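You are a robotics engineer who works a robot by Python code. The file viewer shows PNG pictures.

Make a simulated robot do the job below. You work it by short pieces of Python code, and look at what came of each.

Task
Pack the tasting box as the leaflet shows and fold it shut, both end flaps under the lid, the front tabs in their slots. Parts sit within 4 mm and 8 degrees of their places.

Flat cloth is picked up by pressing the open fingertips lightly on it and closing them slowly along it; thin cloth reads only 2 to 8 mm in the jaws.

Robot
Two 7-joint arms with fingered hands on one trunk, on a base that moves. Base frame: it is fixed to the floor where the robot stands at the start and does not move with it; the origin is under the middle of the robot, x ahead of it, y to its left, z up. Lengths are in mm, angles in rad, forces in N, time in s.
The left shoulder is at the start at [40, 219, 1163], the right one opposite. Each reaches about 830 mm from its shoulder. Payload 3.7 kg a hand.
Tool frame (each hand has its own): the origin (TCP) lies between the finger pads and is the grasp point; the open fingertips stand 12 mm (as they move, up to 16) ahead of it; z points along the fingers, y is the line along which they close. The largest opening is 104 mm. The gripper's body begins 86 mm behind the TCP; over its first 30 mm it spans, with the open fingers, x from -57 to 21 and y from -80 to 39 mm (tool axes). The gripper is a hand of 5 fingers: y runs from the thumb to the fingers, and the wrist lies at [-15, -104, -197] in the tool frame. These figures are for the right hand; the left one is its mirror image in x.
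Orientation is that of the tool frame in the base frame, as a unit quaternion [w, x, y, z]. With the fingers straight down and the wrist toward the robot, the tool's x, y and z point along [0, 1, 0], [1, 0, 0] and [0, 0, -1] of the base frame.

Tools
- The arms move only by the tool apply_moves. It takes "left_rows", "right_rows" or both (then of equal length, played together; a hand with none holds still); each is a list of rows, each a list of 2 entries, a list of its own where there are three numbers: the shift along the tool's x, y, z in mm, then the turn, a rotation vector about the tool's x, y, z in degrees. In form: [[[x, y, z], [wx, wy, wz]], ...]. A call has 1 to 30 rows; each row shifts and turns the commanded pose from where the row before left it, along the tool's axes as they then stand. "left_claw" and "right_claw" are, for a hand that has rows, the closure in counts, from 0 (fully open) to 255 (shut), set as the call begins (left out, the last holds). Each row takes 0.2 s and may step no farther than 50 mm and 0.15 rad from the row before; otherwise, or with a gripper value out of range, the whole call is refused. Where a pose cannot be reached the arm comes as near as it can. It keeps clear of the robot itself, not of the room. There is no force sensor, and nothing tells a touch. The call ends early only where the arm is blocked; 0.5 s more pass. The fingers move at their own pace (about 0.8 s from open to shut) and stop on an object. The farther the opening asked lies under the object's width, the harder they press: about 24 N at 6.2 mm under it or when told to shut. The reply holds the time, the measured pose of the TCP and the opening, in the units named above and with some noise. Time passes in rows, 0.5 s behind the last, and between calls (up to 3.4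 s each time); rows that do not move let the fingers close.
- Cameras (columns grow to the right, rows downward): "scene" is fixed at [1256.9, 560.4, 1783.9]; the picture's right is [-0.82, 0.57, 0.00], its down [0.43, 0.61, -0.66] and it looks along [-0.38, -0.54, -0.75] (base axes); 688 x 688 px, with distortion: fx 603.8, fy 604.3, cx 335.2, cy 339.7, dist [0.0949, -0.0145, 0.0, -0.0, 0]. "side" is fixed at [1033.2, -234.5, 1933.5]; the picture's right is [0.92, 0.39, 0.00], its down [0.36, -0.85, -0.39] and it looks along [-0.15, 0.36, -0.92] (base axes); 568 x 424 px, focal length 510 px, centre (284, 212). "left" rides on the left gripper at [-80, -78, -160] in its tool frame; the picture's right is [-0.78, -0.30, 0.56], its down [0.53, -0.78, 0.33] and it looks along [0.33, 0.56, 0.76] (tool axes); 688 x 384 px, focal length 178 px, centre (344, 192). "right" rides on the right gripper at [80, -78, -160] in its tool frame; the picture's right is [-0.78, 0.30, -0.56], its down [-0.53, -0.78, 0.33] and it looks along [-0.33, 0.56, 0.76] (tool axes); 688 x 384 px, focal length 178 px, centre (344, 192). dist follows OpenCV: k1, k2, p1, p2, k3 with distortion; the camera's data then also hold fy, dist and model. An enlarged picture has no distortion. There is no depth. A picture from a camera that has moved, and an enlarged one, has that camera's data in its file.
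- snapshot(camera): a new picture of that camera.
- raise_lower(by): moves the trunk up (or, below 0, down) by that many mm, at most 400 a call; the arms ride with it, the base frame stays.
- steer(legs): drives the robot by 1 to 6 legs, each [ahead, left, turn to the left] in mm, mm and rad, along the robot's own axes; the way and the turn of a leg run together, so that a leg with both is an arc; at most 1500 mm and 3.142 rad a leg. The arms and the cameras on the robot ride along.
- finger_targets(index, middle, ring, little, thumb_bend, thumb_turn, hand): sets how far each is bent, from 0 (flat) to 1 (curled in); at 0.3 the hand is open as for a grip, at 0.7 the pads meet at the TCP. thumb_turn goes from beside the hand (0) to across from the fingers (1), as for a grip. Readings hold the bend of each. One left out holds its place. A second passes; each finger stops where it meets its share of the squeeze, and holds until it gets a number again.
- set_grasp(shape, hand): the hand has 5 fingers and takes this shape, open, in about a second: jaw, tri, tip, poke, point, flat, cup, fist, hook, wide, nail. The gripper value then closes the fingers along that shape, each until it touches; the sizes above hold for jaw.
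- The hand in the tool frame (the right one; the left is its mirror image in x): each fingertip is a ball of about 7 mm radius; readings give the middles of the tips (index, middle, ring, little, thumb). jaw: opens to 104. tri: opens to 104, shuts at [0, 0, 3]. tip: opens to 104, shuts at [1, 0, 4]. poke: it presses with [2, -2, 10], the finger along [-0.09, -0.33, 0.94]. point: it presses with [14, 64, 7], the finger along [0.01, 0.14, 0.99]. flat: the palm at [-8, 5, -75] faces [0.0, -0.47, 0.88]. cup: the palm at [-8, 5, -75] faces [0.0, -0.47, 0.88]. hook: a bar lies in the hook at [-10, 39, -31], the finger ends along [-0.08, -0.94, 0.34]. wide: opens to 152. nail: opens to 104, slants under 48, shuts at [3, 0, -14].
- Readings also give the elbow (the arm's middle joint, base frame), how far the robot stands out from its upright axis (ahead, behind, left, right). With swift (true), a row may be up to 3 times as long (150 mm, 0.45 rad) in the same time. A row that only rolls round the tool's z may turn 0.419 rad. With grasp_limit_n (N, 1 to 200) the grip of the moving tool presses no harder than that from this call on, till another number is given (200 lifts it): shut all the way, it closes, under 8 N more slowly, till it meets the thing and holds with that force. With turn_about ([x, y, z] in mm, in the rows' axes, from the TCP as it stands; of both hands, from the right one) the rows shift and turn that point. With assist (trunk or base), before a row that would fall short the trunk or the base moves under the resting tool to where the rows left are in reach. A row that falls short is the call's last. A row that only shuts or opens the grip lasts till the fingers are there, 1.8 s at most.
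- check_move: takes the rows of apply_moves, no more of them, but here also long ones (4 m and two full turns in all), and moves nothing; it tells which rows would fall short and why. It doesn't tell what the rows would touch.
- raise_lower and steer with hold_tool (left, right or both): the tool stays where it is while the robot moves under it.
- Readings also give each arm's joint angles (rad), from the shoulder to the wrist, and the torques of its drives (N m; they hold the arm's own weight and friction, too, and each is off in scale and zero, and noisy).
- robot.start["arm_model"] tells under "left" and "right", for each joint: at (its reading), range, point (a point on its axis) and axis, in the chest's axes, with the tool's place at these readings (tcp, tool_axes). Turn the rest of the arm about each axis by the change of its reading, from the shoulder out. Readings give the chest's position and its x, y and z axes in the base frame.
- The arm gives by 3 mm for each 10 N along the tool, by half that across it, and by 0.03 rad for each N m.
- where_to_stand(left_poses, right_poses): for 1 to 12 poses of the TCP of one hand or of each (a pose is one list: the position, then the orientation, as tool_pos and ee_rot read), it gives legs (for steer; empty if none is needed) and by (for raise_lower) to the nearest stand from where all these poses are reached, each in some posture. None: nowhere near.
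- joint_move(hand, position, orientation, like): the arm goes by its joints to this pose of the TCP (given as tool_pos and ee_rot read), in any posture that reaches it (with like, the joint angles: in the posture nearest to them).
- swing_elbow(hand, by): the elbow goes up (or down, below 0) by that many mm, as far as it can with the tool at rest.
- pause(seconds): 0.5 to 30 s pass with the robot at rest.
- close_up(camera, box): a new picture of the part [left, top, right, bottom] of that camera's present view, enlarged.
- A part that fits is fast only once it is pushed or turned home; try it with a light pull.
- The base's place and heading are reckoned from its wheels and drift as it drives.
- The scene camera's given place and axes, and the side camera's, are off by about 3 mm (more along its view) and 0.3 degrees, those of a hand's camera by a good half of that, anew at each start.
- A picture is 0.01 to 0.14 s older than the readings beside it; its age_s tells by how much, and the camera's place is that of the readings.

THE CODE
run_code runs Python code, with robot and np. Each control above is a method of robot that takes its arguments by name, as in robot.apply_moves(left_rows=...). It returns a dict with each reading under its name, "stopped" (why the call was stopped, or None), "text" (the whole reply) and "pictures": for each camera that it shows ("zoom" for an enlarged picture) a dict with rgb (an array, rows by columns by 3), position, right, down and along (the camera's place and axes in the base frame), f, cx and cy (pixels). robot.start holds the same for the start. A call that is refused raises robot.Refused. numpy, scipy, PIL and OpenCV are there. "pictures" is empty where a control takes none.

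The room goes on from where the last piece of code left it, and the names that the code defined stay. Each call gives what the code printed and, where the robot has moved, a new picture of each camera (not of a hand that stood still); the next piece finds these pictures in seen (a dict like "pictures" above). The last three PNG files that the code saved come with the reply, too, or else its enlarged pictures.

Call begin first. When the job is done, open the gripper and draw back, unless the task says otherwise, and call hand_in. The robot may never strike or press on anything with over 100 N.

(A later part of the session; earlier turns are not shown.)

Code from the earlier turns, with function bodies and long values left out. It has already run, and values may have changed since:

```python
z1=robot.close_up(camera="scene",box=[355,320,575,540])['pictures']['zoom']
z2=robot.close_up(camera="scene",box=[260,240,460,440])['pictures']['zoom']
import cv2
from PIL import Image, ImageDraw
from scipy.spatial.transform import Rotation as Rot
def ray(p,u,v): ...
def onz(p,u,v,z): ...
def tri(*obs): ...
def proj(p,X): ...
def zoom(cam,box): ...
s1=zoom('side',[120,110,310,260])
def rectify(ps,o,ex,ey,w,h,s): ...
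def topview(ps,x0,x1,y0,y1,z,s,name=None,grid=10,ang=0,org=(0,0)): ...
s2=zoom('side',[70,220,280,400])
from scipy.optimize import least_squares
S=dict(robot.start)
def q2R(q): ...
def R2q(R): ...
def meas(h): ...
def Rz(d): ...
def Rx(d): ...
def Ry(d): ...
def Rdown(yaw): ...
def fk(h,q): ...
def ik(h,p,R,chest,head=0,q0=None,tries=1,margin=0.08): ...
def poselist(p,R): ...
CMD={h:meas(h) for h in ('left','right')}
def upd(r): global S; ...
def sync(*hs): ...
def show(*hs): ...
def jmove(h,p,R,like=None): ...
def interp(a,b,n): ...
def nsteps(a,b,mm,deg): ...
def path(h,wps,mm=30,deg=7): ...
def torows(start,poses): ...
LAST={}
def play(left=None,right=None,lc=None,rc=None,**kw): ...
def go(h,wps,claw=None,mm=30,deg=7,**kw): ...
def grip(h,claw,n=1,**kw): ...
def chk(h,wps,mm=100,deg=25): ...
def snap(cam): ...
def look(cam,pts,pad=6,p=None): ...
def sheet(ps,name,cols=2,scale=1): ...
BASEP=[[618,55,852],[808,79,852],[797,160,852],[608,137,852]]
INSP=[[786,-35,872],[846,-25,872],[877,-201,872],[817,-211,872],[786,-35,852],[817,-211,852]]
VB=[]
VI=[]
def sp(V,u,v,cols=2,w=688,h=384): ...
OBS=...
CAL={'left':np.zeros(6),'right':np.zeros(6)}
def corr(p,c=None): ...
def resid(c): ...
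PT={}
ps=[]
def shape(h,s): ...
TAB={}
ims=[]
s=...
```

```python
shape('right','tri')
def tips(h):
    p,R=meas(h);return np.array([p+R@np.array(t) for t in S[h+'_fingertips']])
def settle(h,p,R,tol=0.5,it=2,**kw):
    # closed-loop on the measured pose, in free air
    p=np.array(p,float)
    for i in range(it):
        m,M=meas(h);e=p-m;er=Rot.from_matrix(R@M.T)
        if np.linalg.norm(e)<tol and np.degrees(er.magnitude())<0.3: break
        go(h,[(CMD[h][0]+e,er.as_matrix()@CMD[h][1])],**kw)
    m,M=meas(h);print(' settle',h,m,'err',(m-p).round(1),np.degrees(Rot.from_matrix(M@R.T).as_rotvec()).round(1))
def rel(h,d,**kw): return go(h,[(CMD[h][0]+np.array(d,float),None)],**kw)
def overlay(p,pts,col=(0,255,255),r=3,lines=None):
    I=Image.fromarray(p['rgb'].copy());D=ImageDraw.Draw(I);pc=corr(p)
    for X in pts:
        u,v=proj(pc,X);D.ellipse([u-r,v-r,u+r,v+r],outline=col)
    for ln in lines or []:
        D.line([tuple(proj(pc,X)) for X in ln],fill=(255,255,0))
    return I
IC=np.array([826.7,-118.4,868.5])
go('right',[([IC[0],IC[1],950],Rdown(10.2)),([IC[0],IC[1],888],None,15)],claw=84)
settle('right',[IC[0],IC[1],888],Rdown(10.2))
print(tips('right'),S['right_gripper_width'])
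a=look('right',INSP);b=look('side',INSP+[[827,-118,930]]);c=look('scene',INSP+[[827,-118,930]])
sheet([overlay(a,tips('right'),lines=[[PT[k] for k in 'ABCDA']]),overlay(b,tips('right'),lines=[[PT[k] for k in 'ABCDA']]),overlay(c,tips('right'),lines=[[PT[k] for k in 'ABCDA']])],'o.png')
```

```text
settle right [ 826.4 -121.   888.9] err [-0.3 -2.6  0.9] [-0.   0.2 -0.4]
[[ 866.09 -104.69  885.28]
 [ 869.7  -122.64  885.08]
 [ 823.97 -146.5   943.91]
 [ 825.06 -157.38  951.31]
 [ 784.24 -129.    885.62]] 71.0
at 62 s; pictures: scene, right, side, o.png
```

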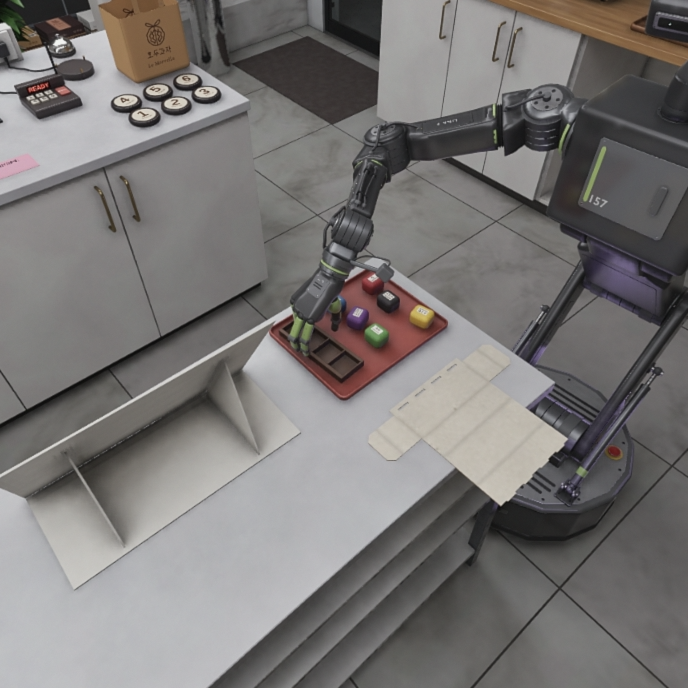

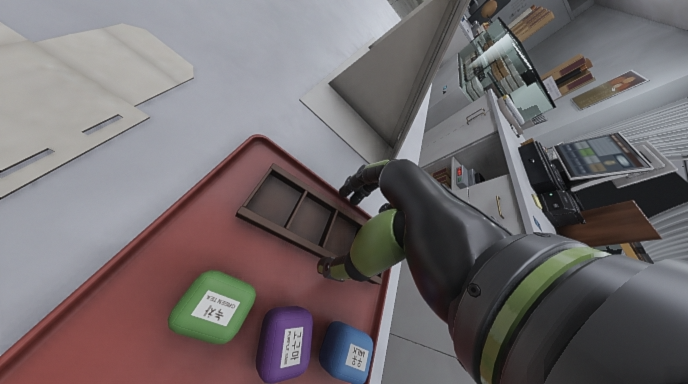

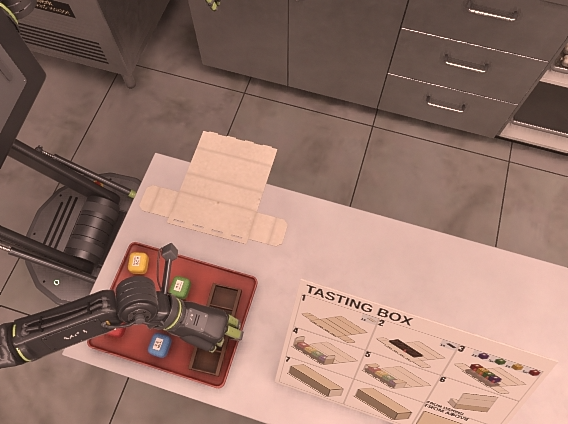

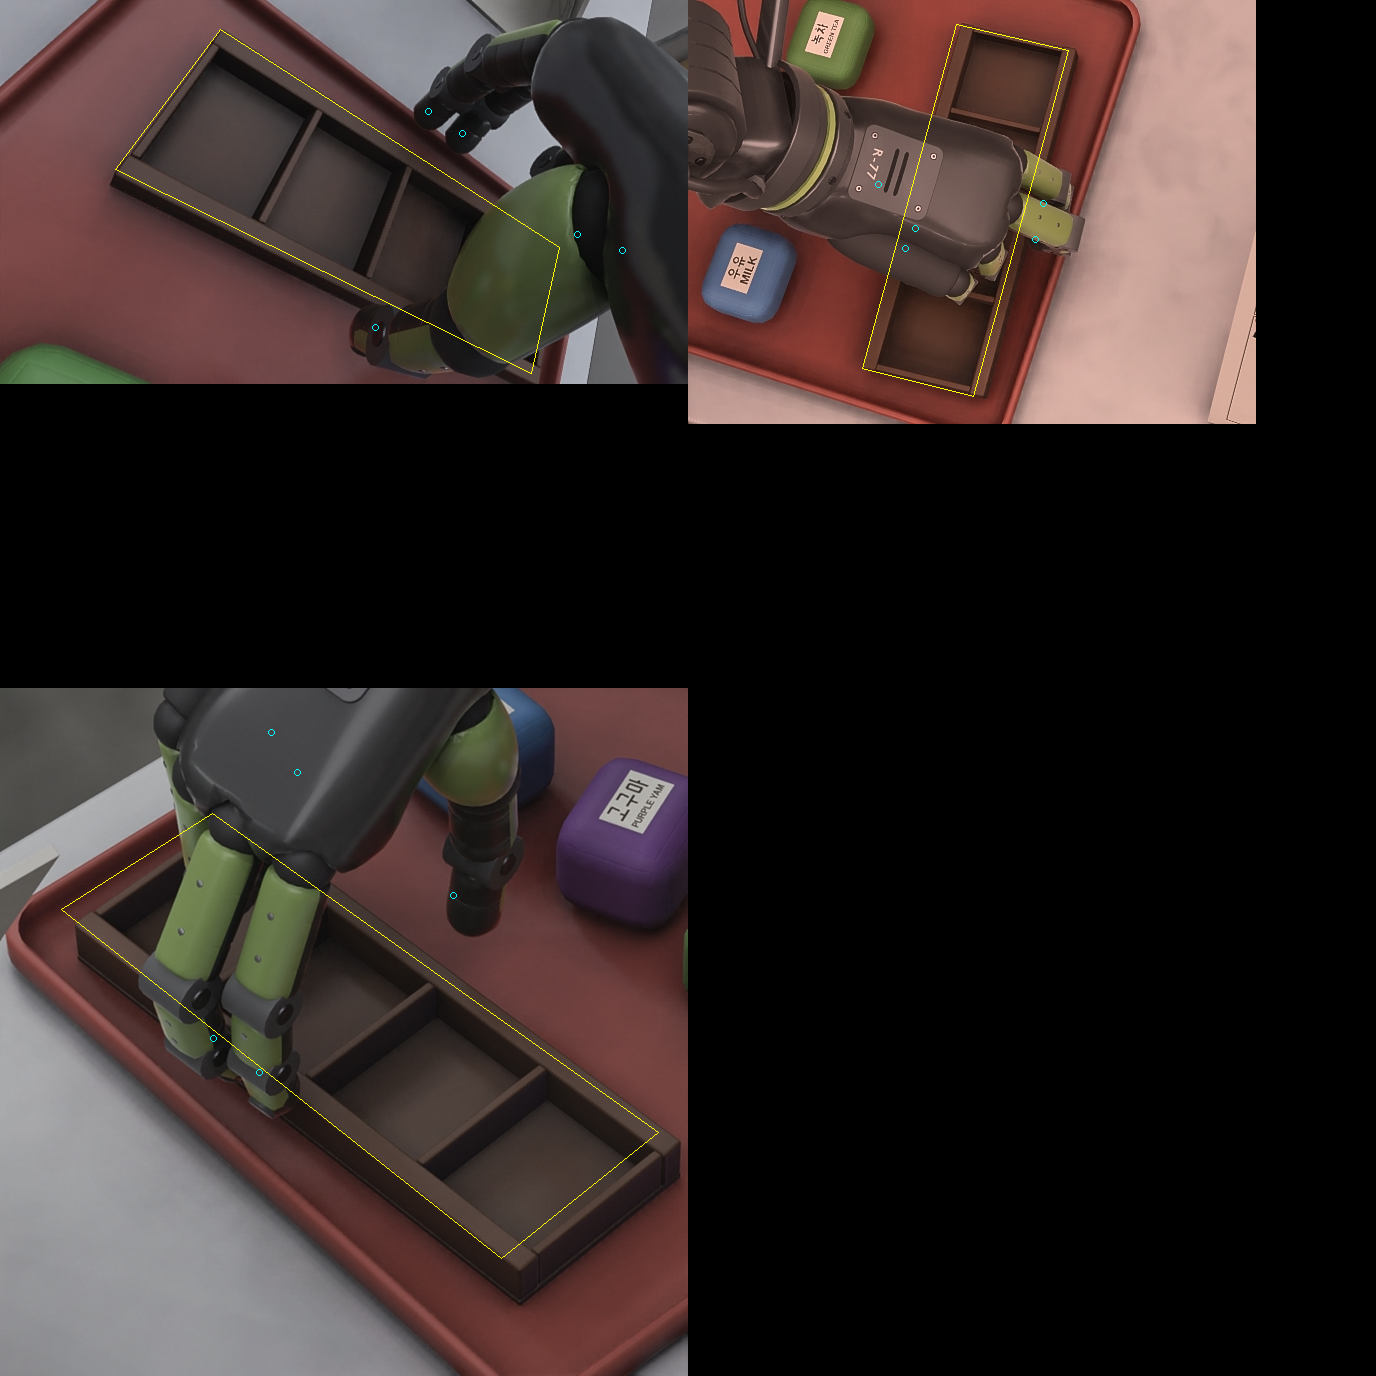

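```python
FIX={'scene':[(z1,321,119,PT['fn']),(z1,110,287,PT['ff']),(z1,423,193,PT['bn']),(z1,213,374,PT['bf']),(z1,316,279,PT['spot']),(z2,358,417,PT['A']),(z2,282,480,PT['B']),(z2,64,309,PT['C']),(z2,141,255,PT['D'])],
'side':[(s1,148,319,PT['fn']),(s1,373,379,PT['ff']),(s1,184,230,PT['bn']),(s1,403,289,PT['bf']),(s1,292,262,PT['spot']),(s2,373,149,PT['A']),(s2,440,164,PT['B']),(s2,386,367,PT['C']),(s2,316,350,PT['D'])]}
def calfix(cam,obs):
    def f(c):
        r=list(c[:3]/4*0.7)+list(c[3:]/0.3*0.7)
        for p,u,v,X in obs:
            a,d=ray(corr(p,c),u,v);r+=list((X-a)-d*((X-a)@d))
        return np.array(r)
    s=least_squares(f,np.zeros(6));print(cam,s.x,np.linalg.norm(f(s.x)[6:].reshape(-1,3),axis=1));CAL[cam]=s.x
for k,v in FIX.items(): calfix(k,v)
ps=[]
for i in range(6):
    upd(robot.pause(seconds=0.5));p,R=meas('right');ps.append(np.r_[p,np.degrees(Rot.from_matrix(R@CMD['right'][1].T).as_rotvec()),S['chest position']])
print(np.array(ps),CMD['right'][0])
```

```text
scene [-2.75 -3.91  3.81 -0.03 -0.13  0.13] [0.48 1.01 0.49 1.3  0.39 0.85 1.59 1.71 3.15]
side [ 0.46  0.74 -2.4   0.07 -0.2  -0.13] [0.98 1.16 1.14 0.63 1.   0.93 0.11 1.87 1.99]
[[ 826.3  -121.    888.8    -0.01    0.16   -0.26  189.6    71.2  1160.6 ]
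 [ 826.4  -120.9   888.9    -0.01    0.16   -0.26  189.6    71.2  1160.6 ]
 [ 826.4  -120.8   888.9    -0.01    0.16   -0.26  189.6    71.2  1160.6 ]
 [ 826.4  -120.9   888.9    -0.01    0.16   -0.26  189.6    71.2  1160.6 ]
 [ 826.4  -120.9   888.9    -0.01    0.16   -0.26  189.6    71.2  1160.6 ]
 [ 826.4  -120.9   888.9    -0.01    0.16   -0.26  189.6    71.2  1160.6 ]] [ 825.5 -119.8  888.1]
at 65 s; pictures: scene, side
```

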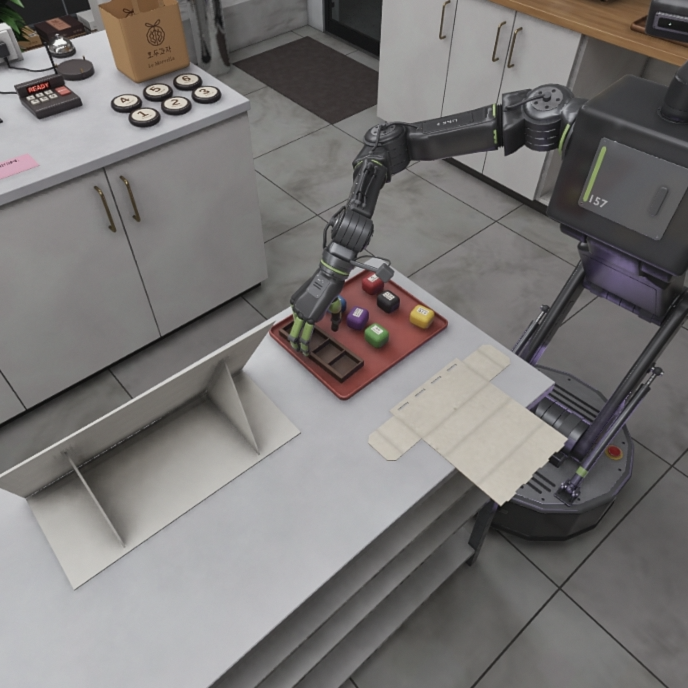

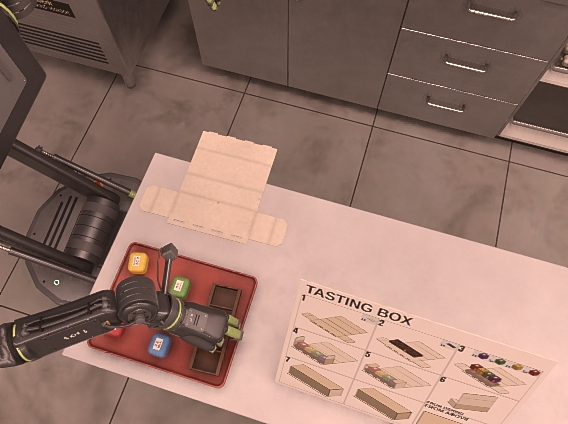

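```python
CMD['right']=(CMD['right'][0]+np.array([1.0,-0.2,0.5]),CMD['right'][1])
go('right',[([IC[0]-1.0,IC[1],880],Rdown(10.2)),([IC[0]-1.0,IC[1],867],None,5)],claw=88)
show('right');print(tips('right'),S['right_gripper_width'])
IP=[PT[k] for k in 'ABCD']
def views(pts,cams=('right','side','scene'),name='o.png',marks=None,lines=None,pad=6,cols=2):
    zs=[look(c,pts,pad) for c in cams]
    ims=[overlay(z,marks if marks is not None else [],lines=lines) for z in zs]
    # compact layout
    big=[i for i in ims if i.height>500];small=[i for i in ims if i.height<=500]
    W=(688 if small else 0)+688*len(big);H=max([688]*len(big)+[sum(i.height for i in small)])
    O=Image.new('RGB',(W,H));y=0;off={}
    for c,i in zip(cams,ims):
        if i.height<=500: O.paste(i,(0,y));off[c]=(0,y);y+=i.height
        else: O.paste(i,(688 if small else 0,0));off[c]=(688 if small else 0,0)
    O.save(name)
    for c,z in zip(cams,zs): z['off']=off[c]
    return dict(zip(cams,zs))
def ob(z,u,v): return (corr(z),u-z['off'][0],v-z['off'][1])
V=views(INSP+[[827,-118,900]],marks=tips('right')[[0,1,4]])
```

```text
right [ 826.1 -118.8  869. ] err [ 0.4 -0.4  2. ] [ 0.1  0.1 -0.4] w 69.0 q [1.117, 0.895, -1.197, 1.522, 0.901, -1.037, 0.688] el [496.7, -336.4, 1071.7]
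[[ 864.75 -102.87  865.26]
 [ 867.51 -121.17  865.73]
 [ 823.6  -144.39  923.97]
 [ 824.68 -155.27  931.36]
 [ 784.86 -126.24  866.35]] 69.0
at 66 s; pictures: scene, right, side, o.png
```

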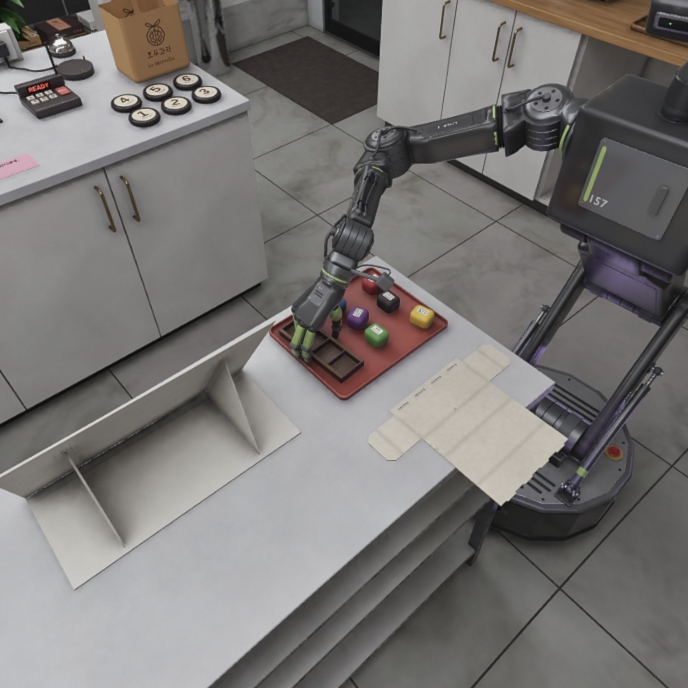

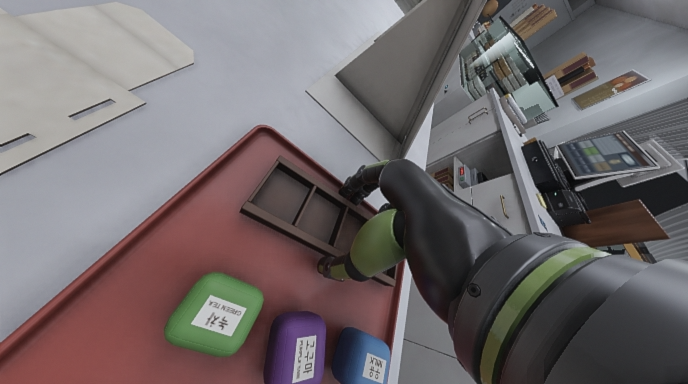

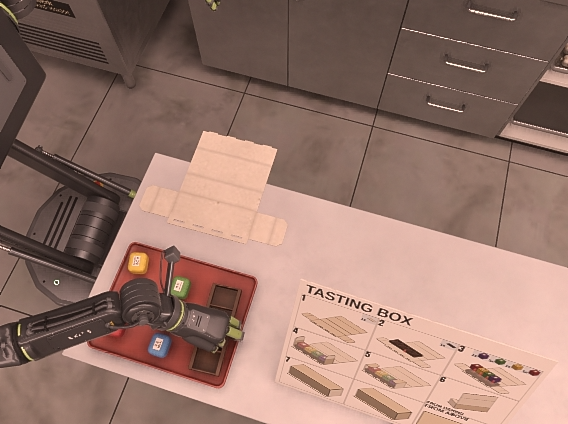

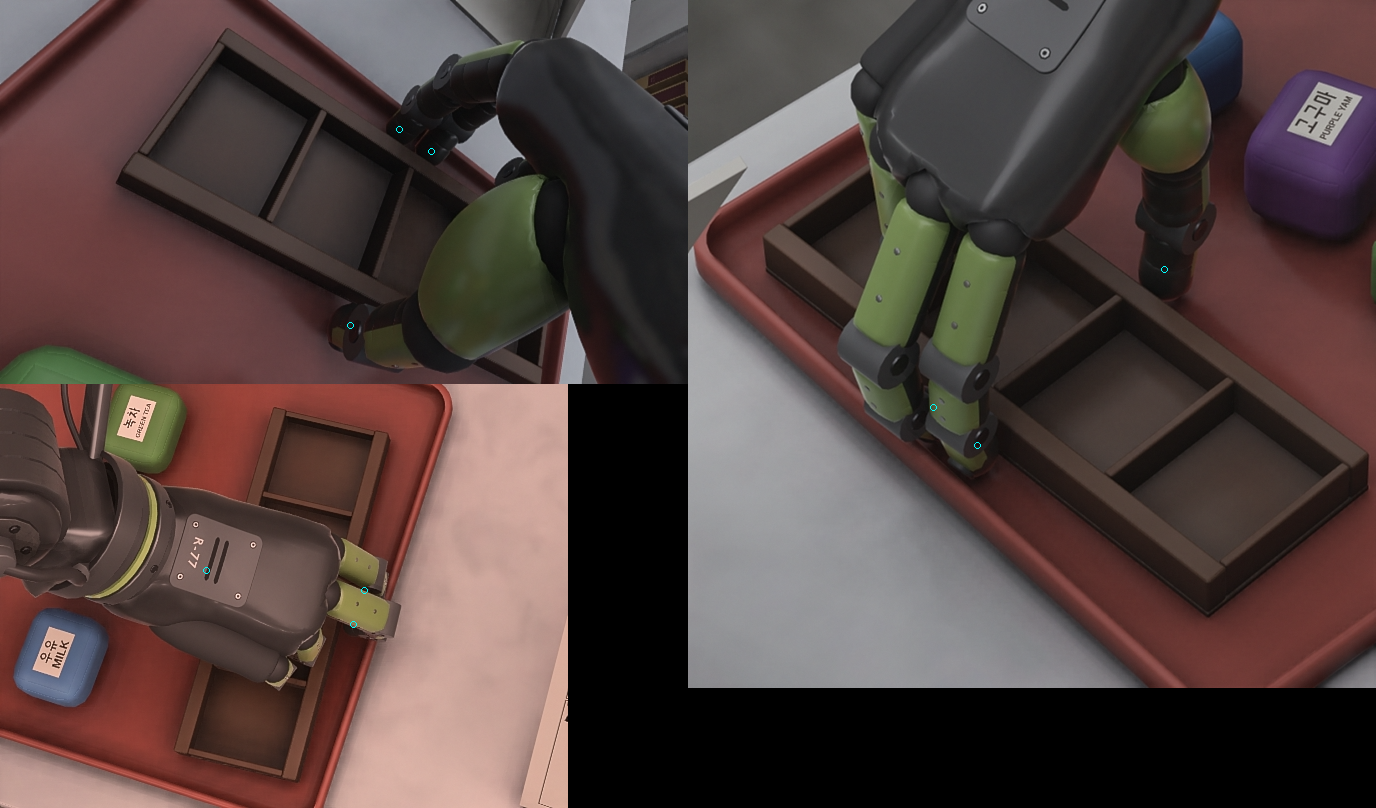

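```python
rel('right',[0.5,0,-2])
grip('right',255,3,grasp_limit_n=8);show('right');print(S['right_fingertips'])
GZ=CMD['right'][0][2]
rel('right',[-2,0,30],mm=8);show('right');print(S['right_fingertips'])
V=views([p+[0,0,30] for p in IP]+IP,marks=tips('right')[[0,1,4]],lines=[[p+[-2,0,30] for p in IP+IP[:1]]])
```

```text
right [ 827.1 -118.5  866.9] err [ 0.9 -0.1  1.9] [-0.1 -0.1 -0.4] w 60.1 q [1.112, 0.894, -1.199, 1.517, 0.895, -1.031, 0.688] el [497.0, -337.9, 1073.6]
[[9.0, 35.8, 4.2], [-9.1, 36.3, 4.2], [-25.0, -7.6, -60.3], [-35.8, -8.1, -65.9], [-0.6, -38.7, 2.5]]
right [ 823.6 -119.5  894.7] err [-0.6 -1.1 -0.3] [-0.1  0.1 -0.4] w 58.8 q [1.152, 0.913, -1.175, 1.559, 0.93, -1.098, 0.679] el [495.4, -341.2, 1079.7]
[[8.9, 34.7, 3.6], [-9.6, 34.8, 4.3], [-24.3, -5.4, -65.3], [-37.0, -6.3, -69.6], [-0.5, -39.5, 3.0]]
at 69 s; pictures: scene, right, side, o.png
```

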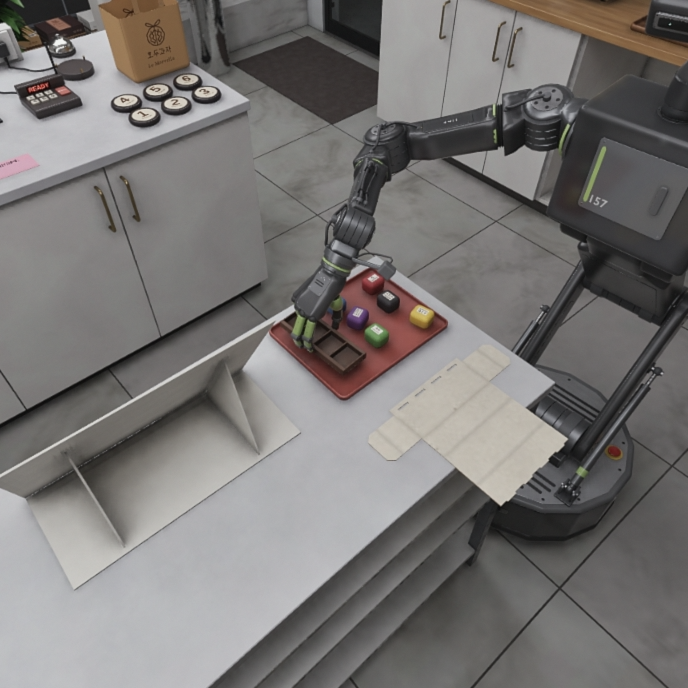

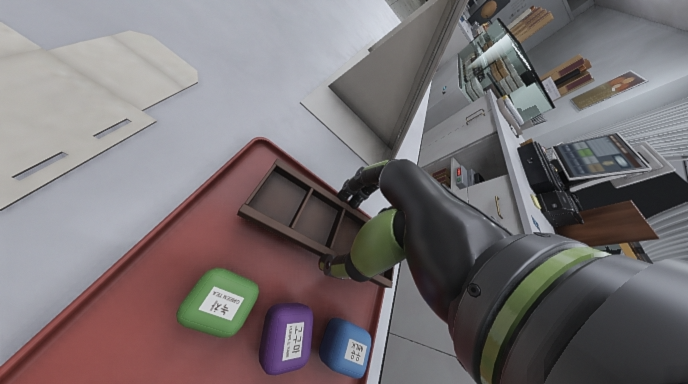

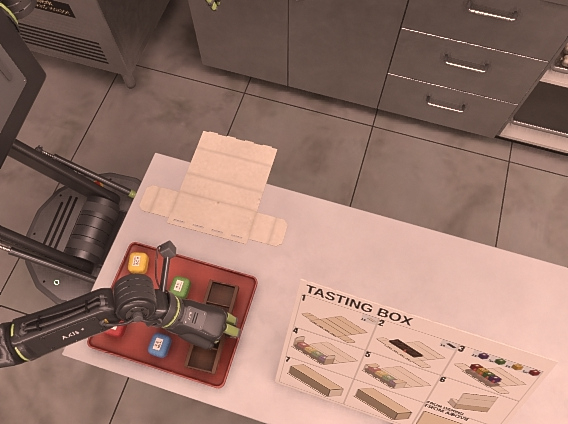

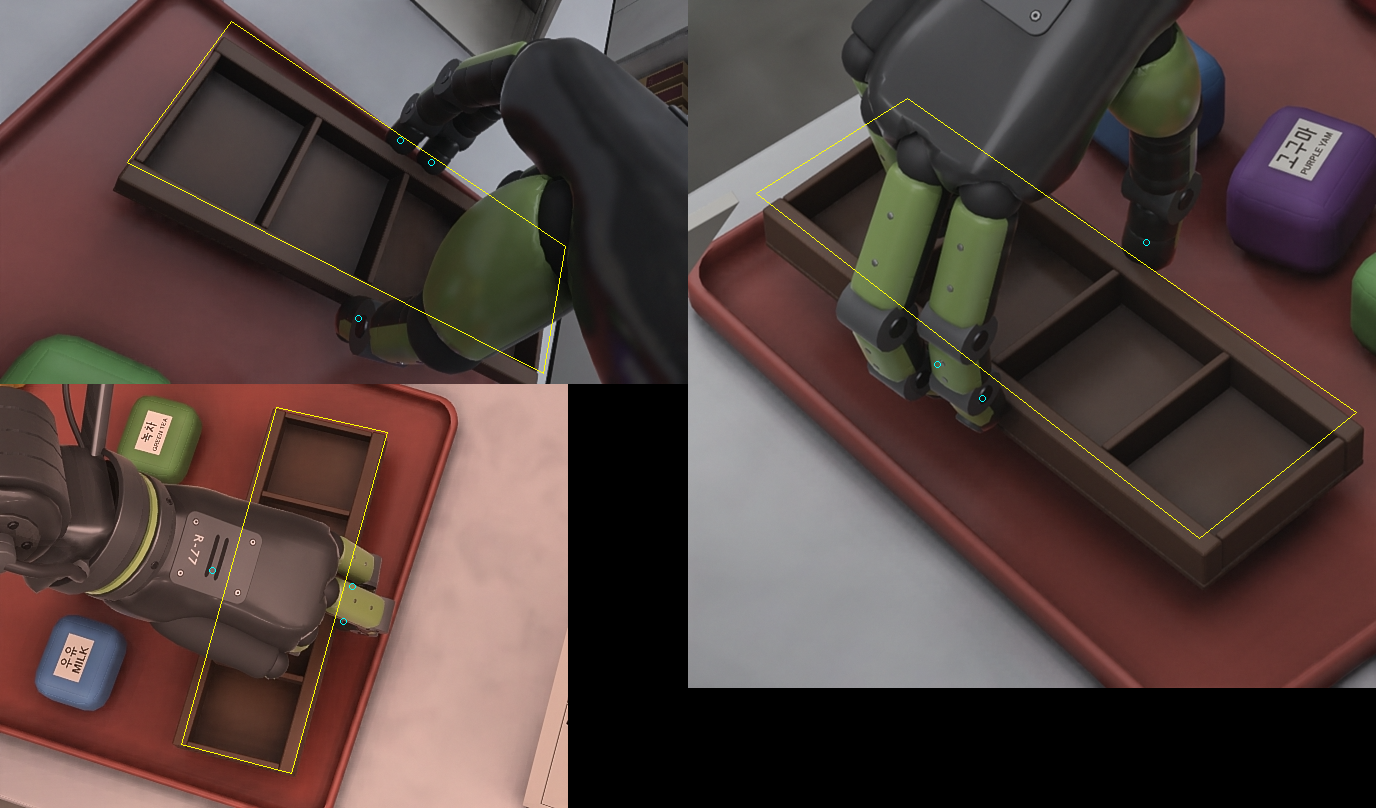

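```python
A=tri(ob(V['right'],124,172),ob(V['side'],275,408),ob(V['scene'],1364,426))
B=tri(ob(V['right'],226,34),ob(V['side'],386,433),ob(V['scene'],1205,551))
C=tri(ob(V['side'],290,771),ob(V['scene'],764,207))
print(A,B,C)
upd(robot.pause(seconds=2));show('right');print(S['right_fingertips'])
V2=views([p+[0,0,30] for p in IP]+IP,marks=[A[0],B[0],C[0]])
```

```text
(array([776.02, -34.78, 892.5 ]), [1.1, 0.3, 0.8]) (array([837.5 , -23.86, 892.  ]), [1.0, 0.7, 0.3]) (array([ 868.06, -201.76,  892.39]), [0.5, 0.5])
right [ 823.8 -119.4  894.4] err [-0.4 -1.  -0.6] [-0.1  0.1 -0.4] w 57.9 q [1.152, 0.911, -1.175, 1.559, 0.93, -1.098, 0.679] el [495.4, -341.2, 1079.7]
[[8.9, 34.7, 3.6], [-9.6, 34.8, 4.3], [-25.2, -4.2, -66.0], [-37.1, -5.4, -70.0], [-0.3, -39.5, 3.0]]
at 71 s; pictures: scene, side, o.png
```

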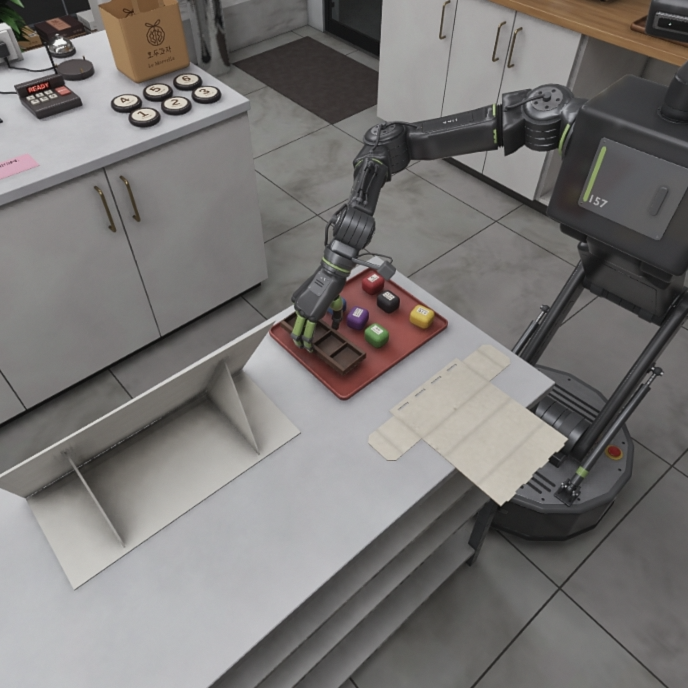

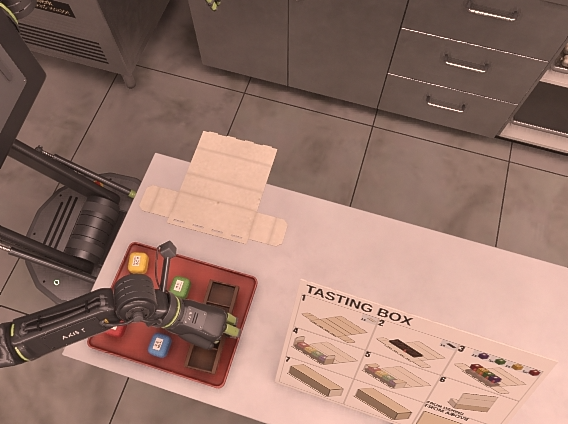

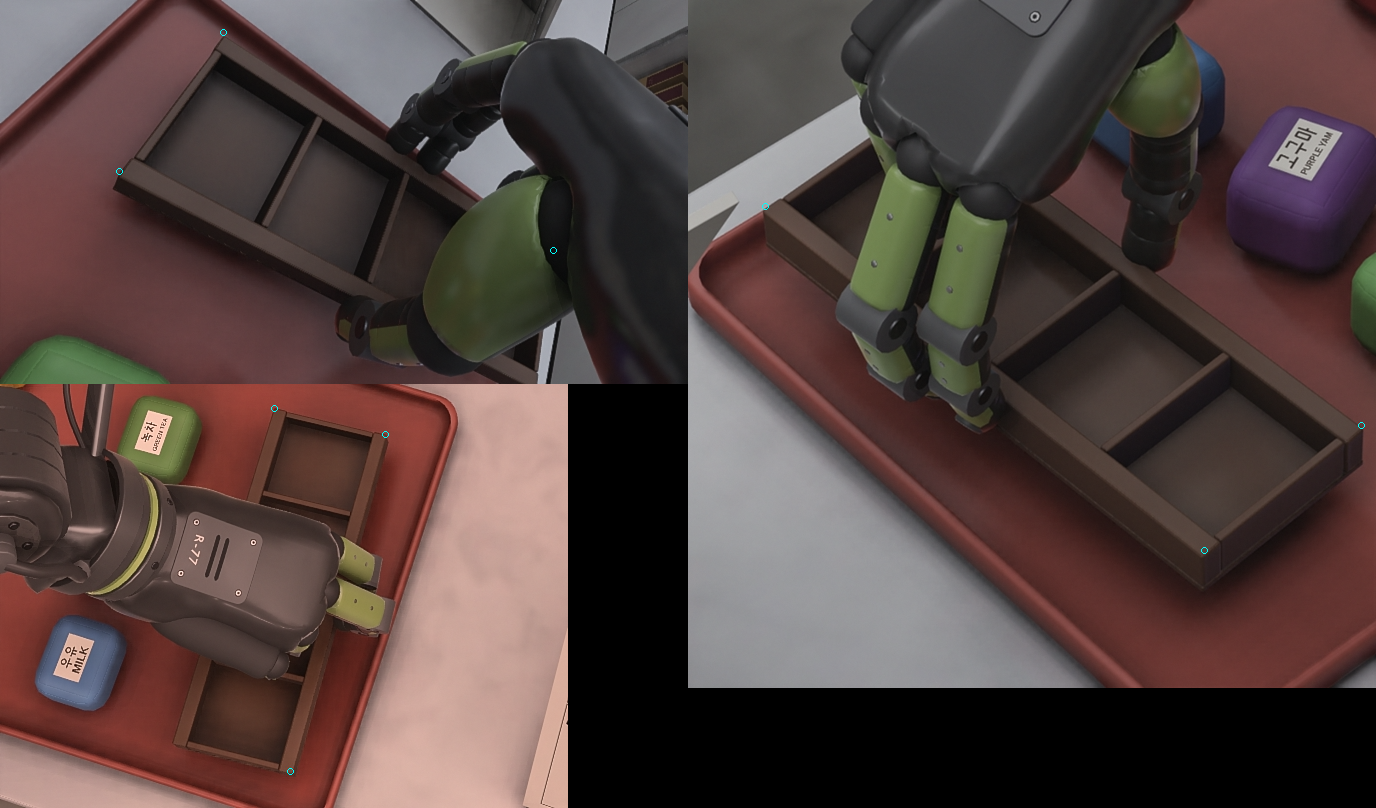

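```python
BANG=7.32;BC=np.array([703.2,112.6,852.0])
def B2W(x,y,z=0): return BC+Rz(BANG)@np.array([x,y,z],float)
def W2B(X): return Rz(BANG).T@(np.array(X,float)-BC)
go('right',[([805,20,897],Rdown(10.2)),([780,80,897],Rdown(50)),([704.1,114.4,895],Rdown(97.6)),([704.1,114.4,879],None,6)],mm=15,deg=5)
show('right');print(S['right_fingertips'])
def rect(w,h,z,c=(0,0)): return [B2W(c[0]+a*w/2,c[1]+b*h/2,z) for a,b in((-1,-1),(1,-1),(1,1),(-1,1),(-1,-1))]
BP=[B2W(-100,-50),B2W(100,-50),B2W(100,40),B2W(-100,40),B2W(-100,40,30),B2W(100,40,30)]
V=views(BP,marks=[PT[k] for k in('fn','ff','bn','bf')],lines=[rect(181,62,24.5)])
```

```text
right [703.7 116.1 878.5] err [-0.4  1.7 -0.5] [-0.2  0.1 -0.1] w 57.9 q [1.18, 0.48, -1.203, 1.367, 1.637, -1.189, -0.784] el [551.8, -219.8, 1059.2]
[[8.9, 34.7, 3.6], [-9.6, 34.8, 4.3], [-25.2, -4.2, -66.0], [-37.1, -5.4, -70.0], [-0.3, -39.5, 3.0]]
at 78 s; pictures: scene, right, side, o.png
```

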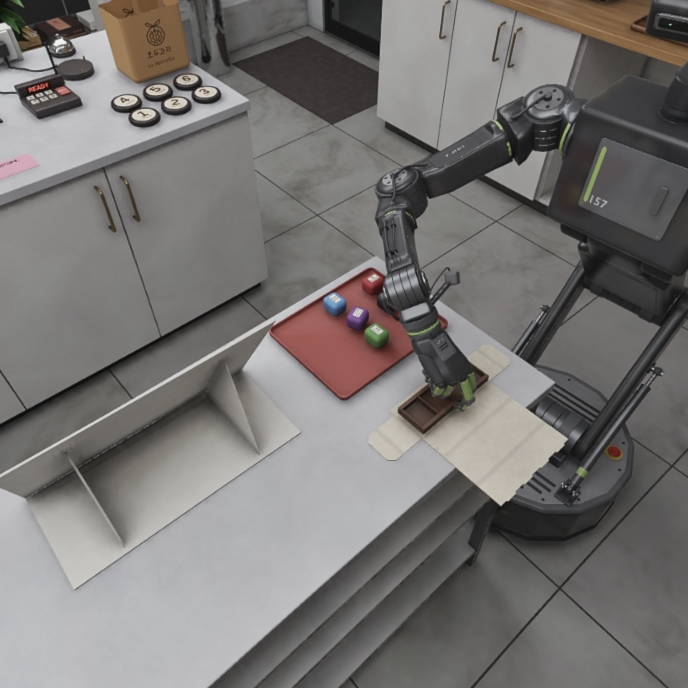

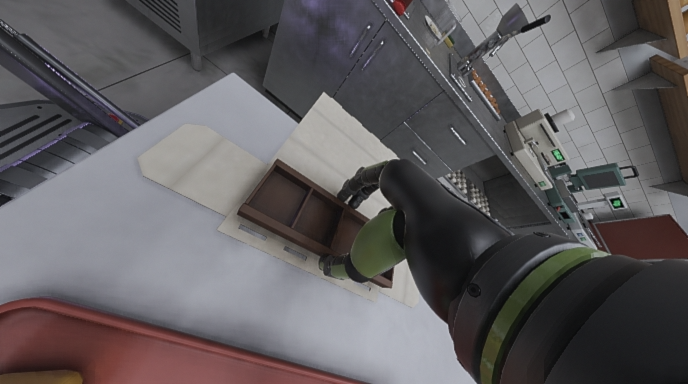

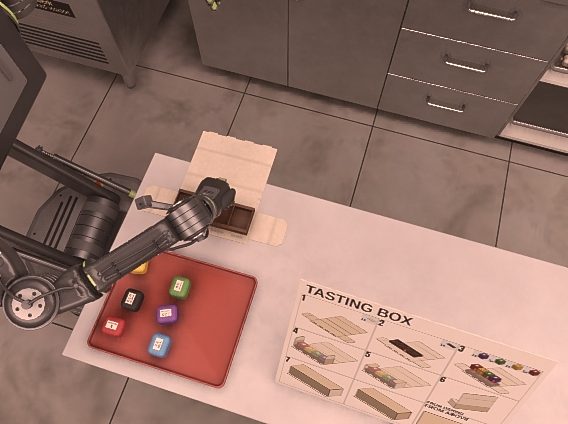

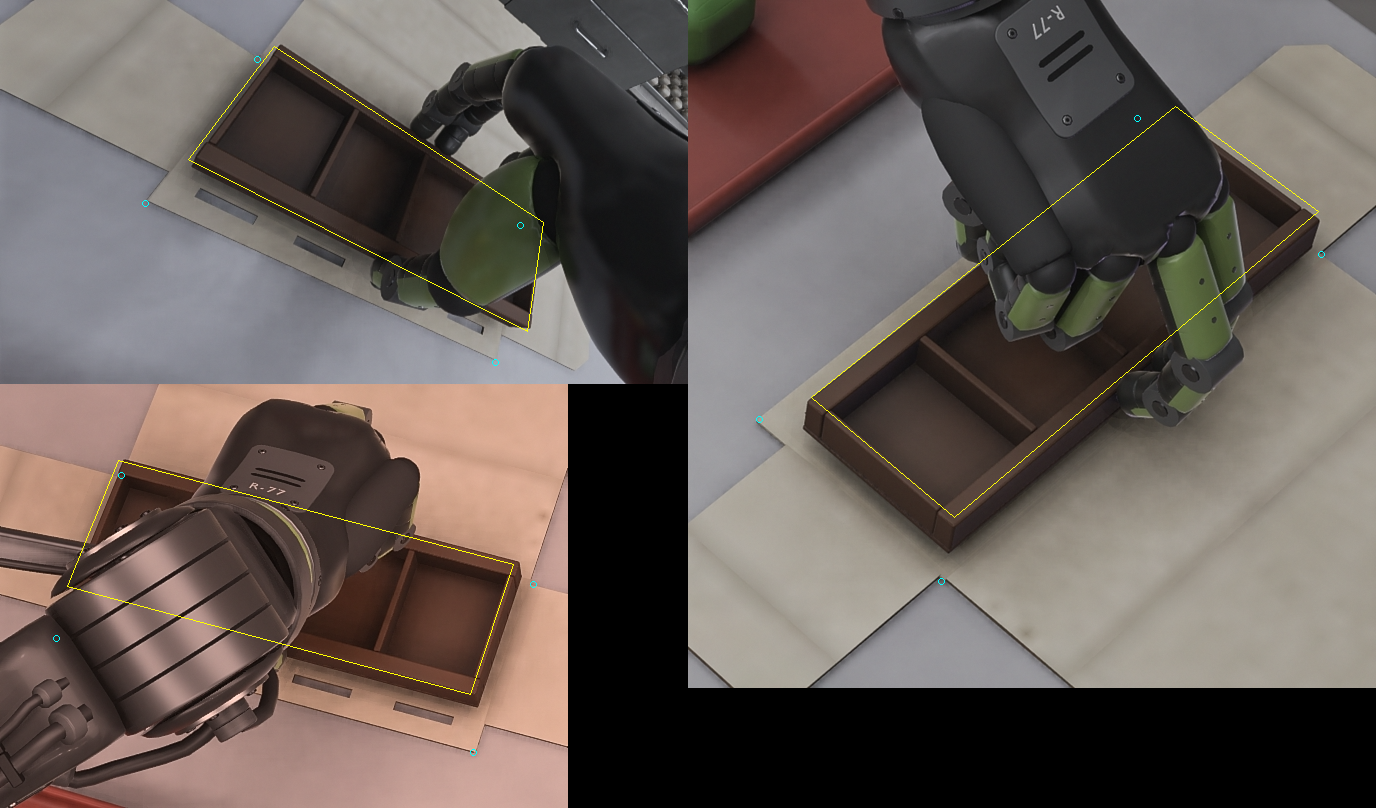

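```python
for nm,o in {'far back':[ob(V['side'],519,562),ob(V['scene'],951,521)],'far front':[ob(V['side'],476,697),ob(V['scene'],805,401)],'near back':[ob(V['side'],122,461),ob(V['scene'],1320,217),ob(V['right'],278,45)],
 'base ff':[ob(V['side'],476,751),ob(V['scene'],757,420),ob(V['right'],495,358)],'base bn':[ob(V['scene'],1321,252),ob(V['right'],256,55)],'base bf':[ob(V['side'],530,585),ob(V['scene'],941,577)]}.items():
    X,e=tri(*o);print(nm,W2B(X),e)
print('near front',W2B(onz(*ob(V['right'],194,159),875.5)),W2B(onz(*ob(V['right'],147,201),852)))
```

```text
far back [92.93 31.89 26.27] [0.4, 0.4]
far front [ 93.11 -31.3   24.44] [0.1, 0.1]
near back [-89.62  32.46  23.53] [0.8, 0.1, 0.7]
base ff [ 95.74 -46.34  -1.  ] [0.3, 1.4, 1.4]
base bn [-96.02  34.51   1.1 ] [1.1, 1.1]
base bf [95.67 33.71 -1.12] [0.1, 0.1]
near front [-89.19 -29.58  23.5 ] [-95.4  -45.99   0.  ]
at 78 s; pictures: none, as the robot has not moved
```

```python
rel('right',Rz(BANG)@[-1.5,-0.5,-4],mm=4)
rel('right',[0,0,-6],mm=2);show('right')
grip('right',70,3);print(S['right_gripper_width'])
rel('right',[0,0,50],mm=12)
go('right',[([740,-20,980],Rdown(70))])
V=views(BP,marks=[PT[k] for k in('fn','ff','bn','bf')],lines=[rect(181,62,15.5)])
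```

```text
right [702.6 115.5 871.7] err [-0.1  1.8  2.7] [-0.   0.1 -0.1] w 59.0 q [1.162, 0.483, -1.204, 1.372, 1.63, -1.175, -0.791] el [553.3, -220.8, 1053.8]
76.6
at 85 s; pictures: scene, right, side, o.png
```

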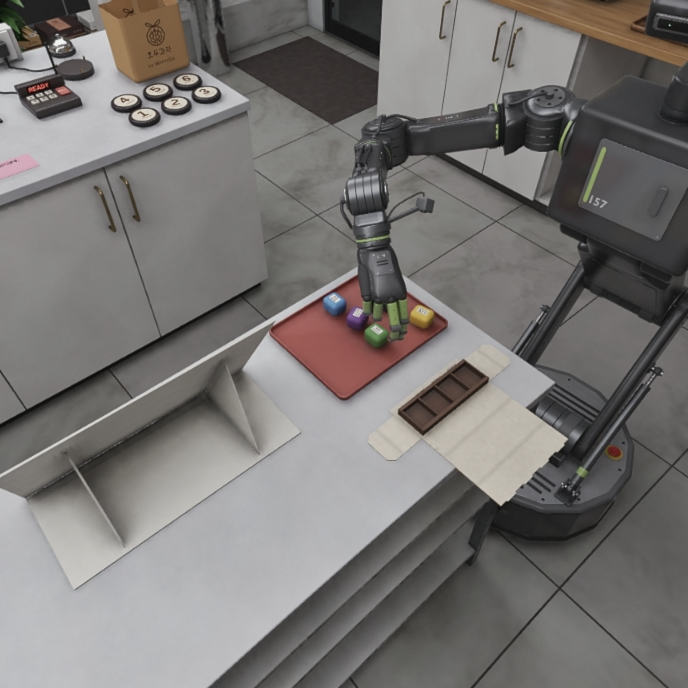

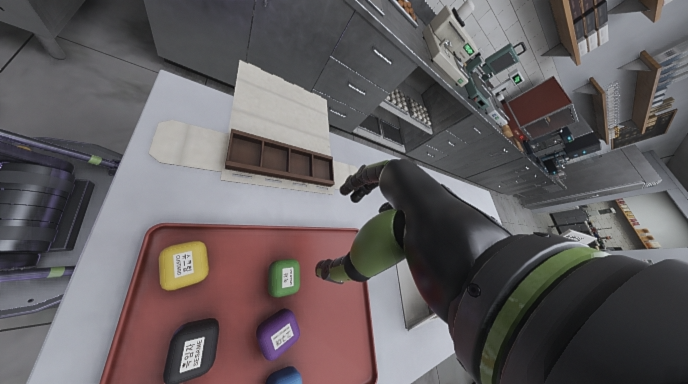

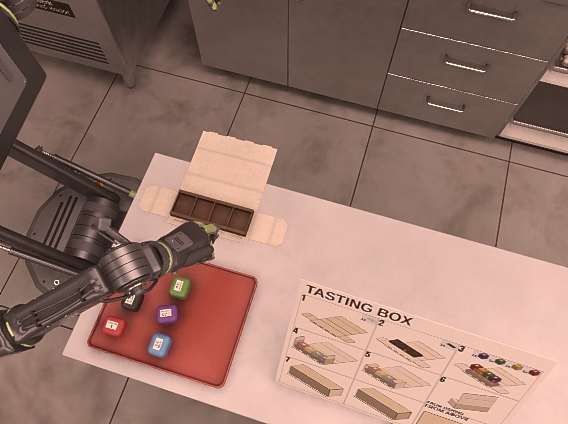

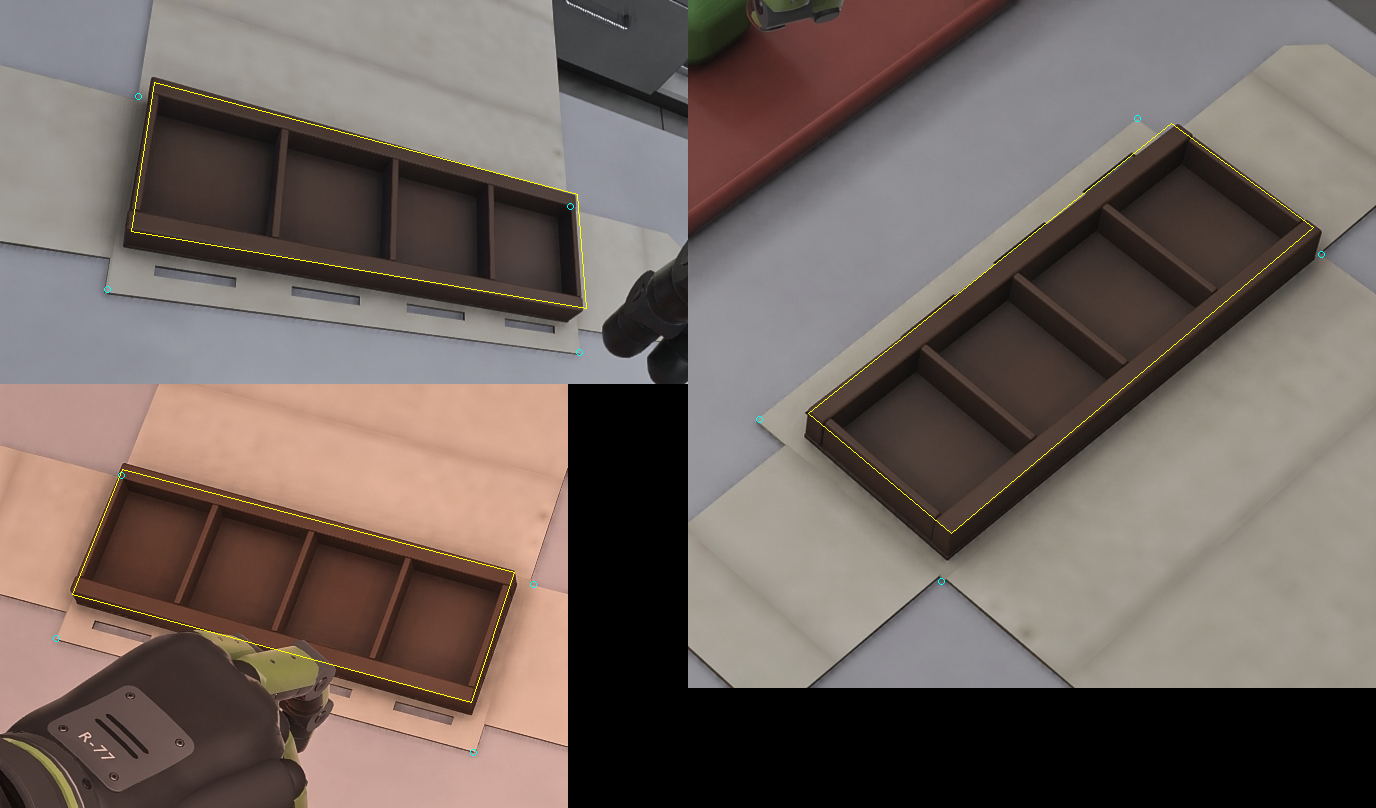

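```python
IN={}
for nm,o in {'nb':[(152,78),(123,463),(1322,230)],'nf':[(126,230),(71,592),(1176,124)],'fb':[(575,195),(517,572),(949,535)],'ff':[(584,305),(473,702),(806,413)],
 'd1b':[(285,129),(215,505),(1214,288)],'d1f':[(275,236),(178,602),(1102,207)],'d2b':[(396,159),(312,533),(1126,361)],'d2f':[(392,258),(276,630),(1016,275)],'d3b':[(491,184),(409,560),(1034,436)],'d3f':[(493,279),(374,657),(923,346)]}.items():
    X,e=tri(*[ob(V[c],*uv) for c,uv in zip(('right','side','scene'),o)]);IN[nm]=W2B(X);print(nm,W2B(X),e)
go('right',[([720,-190,990],Rdown(30))])
def label(z,guess):
    pc=corr(z);im=z['rgb'].astype(float)
    mn=im.min(2);u,v=proj(pc,guess)
    s=np.linalg.norm(proj(pc,np.array(guess)+[20,0,0])-[u,v])+np.linalg.norm(proj(pc,np.array(guess)+[0,20,0])-[u,v]);s/=2
    Y,X=np.mgrid[:im.shape[0],:im.shape[1]];roi=np.hypot(X-u,Y-v)<s*1.05
    th=0.75*np.percentile(mn[np.hypot(X-u,Y-v)<s*0.5],85)
    m=((mn>th)&roi).astype(np.uint8);m=cv2.morphologyEx(m,cv2.MORPH_CLOSE,np.ones((3,3)))
    cs,_=cv2.findContours(m,cv2.RETR_EXTERNAL,cv2.CHAIN_APPROX_NONE)
    c=max(cs,key=lambda c:cv2.contourArea(cv2.convexHull(c))*(cv2.pointPolygonTest(cv2.convexHull(c),(u,v),True)>-s*0.3))
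    hull=cv2.convexHull(c)[:,0]+0.5
    W=np.array([onz(pc,a,b,guess[2]) for a,b in hull])
    (cx,cy),(w,h),ang=cv2.minAreaRect((W[:,:2]).astype(np.float32))
    if w<h: w,h,ang=h,w,ang+90
    return np.array([cx,cy,guess[2]]),ang%180,(round(w,1),round(h,1))
def findsweet(g,cams=('right','side','scene'),show_=None):
    g=np.array(g,float);obs=[];angs=[];zs=[]
    for c in cams:
        z=look(c,[g+d for d in([35,0,0],[-35,0,0],[0,35,0],[0,-35,0],[0,0,-35])],2)
        X,a,wh=label(z,g);obs.append((corr(z),*proj(corr(z),X)));angs.append((round(a,1),wh));zs.append(overlay(z,[X]).resize((344,int(344*z['rgb'].shape[0]/688*688/z['rgb'].shape[1]))))
    X,e=tri(*obs);print(X,e,angs)
    if show_ is not None: show_+=zs
    return X,np.mean([a[0] for a in angs])
ims=[];SW={}
for k,g in dict(red=[630,-195,887],yellow=[609,-57,887],green=[719,-71,887],purple=[720,-133,887]).items(): SW[k]=findsweet(g,show_=ims)
sheet(ims,'sw.png',cols=3)
```

```text
nb [-91.57  33.63  15.32] [0.5, 0.5, 0.3]
nf [-92.02 -30.03  14.52] [0.3, 0.4, 0.2]
fb [90.75 31.27 14.43] [0.7, 0.8, 0.8]
ff [ 90.59 -30.67  15.35] [1.5, 0.4, 1.2]
d1b [-45.3   25.23  16.25] [0.3, 0.4, 0.2]
d1f [-45.34 -22.51  15.16] [0.6, 0.8, 0.8]
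d2b [-0.62 24.68 15.75] [0.2, 0.4, 0.3]
d2f [ -1.02 -22.92  15.28] [0.6, 0.8, 0.4]
d3b [43.9  24.15 15.64] [0.3, 0.6, 0.3]
d3f [ 43.66 -23.83  15.48] [0.8, 1.0, 0.5]
[ 632.35 -198.17  888.04] [0.7, 1.2, 1.0] [(8.3, (22.3, 14.2)), (21.7, (42.6, 36.8)), (8.1, (22.1, 13.9))]
[610.81 -59.32 888.04] [1.0, 0.6, 0.5] [(110.2, (22.4, 14.2)), (110.3, (22.0, 14.0)), (110.4, (22.0, 14.0))]
[720.03 -71.84 888.05] [0.6, 0.3, 0.3] [(98.1, (22.3, 14.2)), (98.3, (22.1, 14.0)), (98.3, (22.0, 14.0))]
[ 722.55 -133.39  887.54] [0.4, 0.2, 0.2] [(29.0, (22.2, 14.2)), (29.1, (22.1, 14.1)), (28.8, (22.1, 14.0))]
at 87 s; pictures: scene, right, side, sw.png
```

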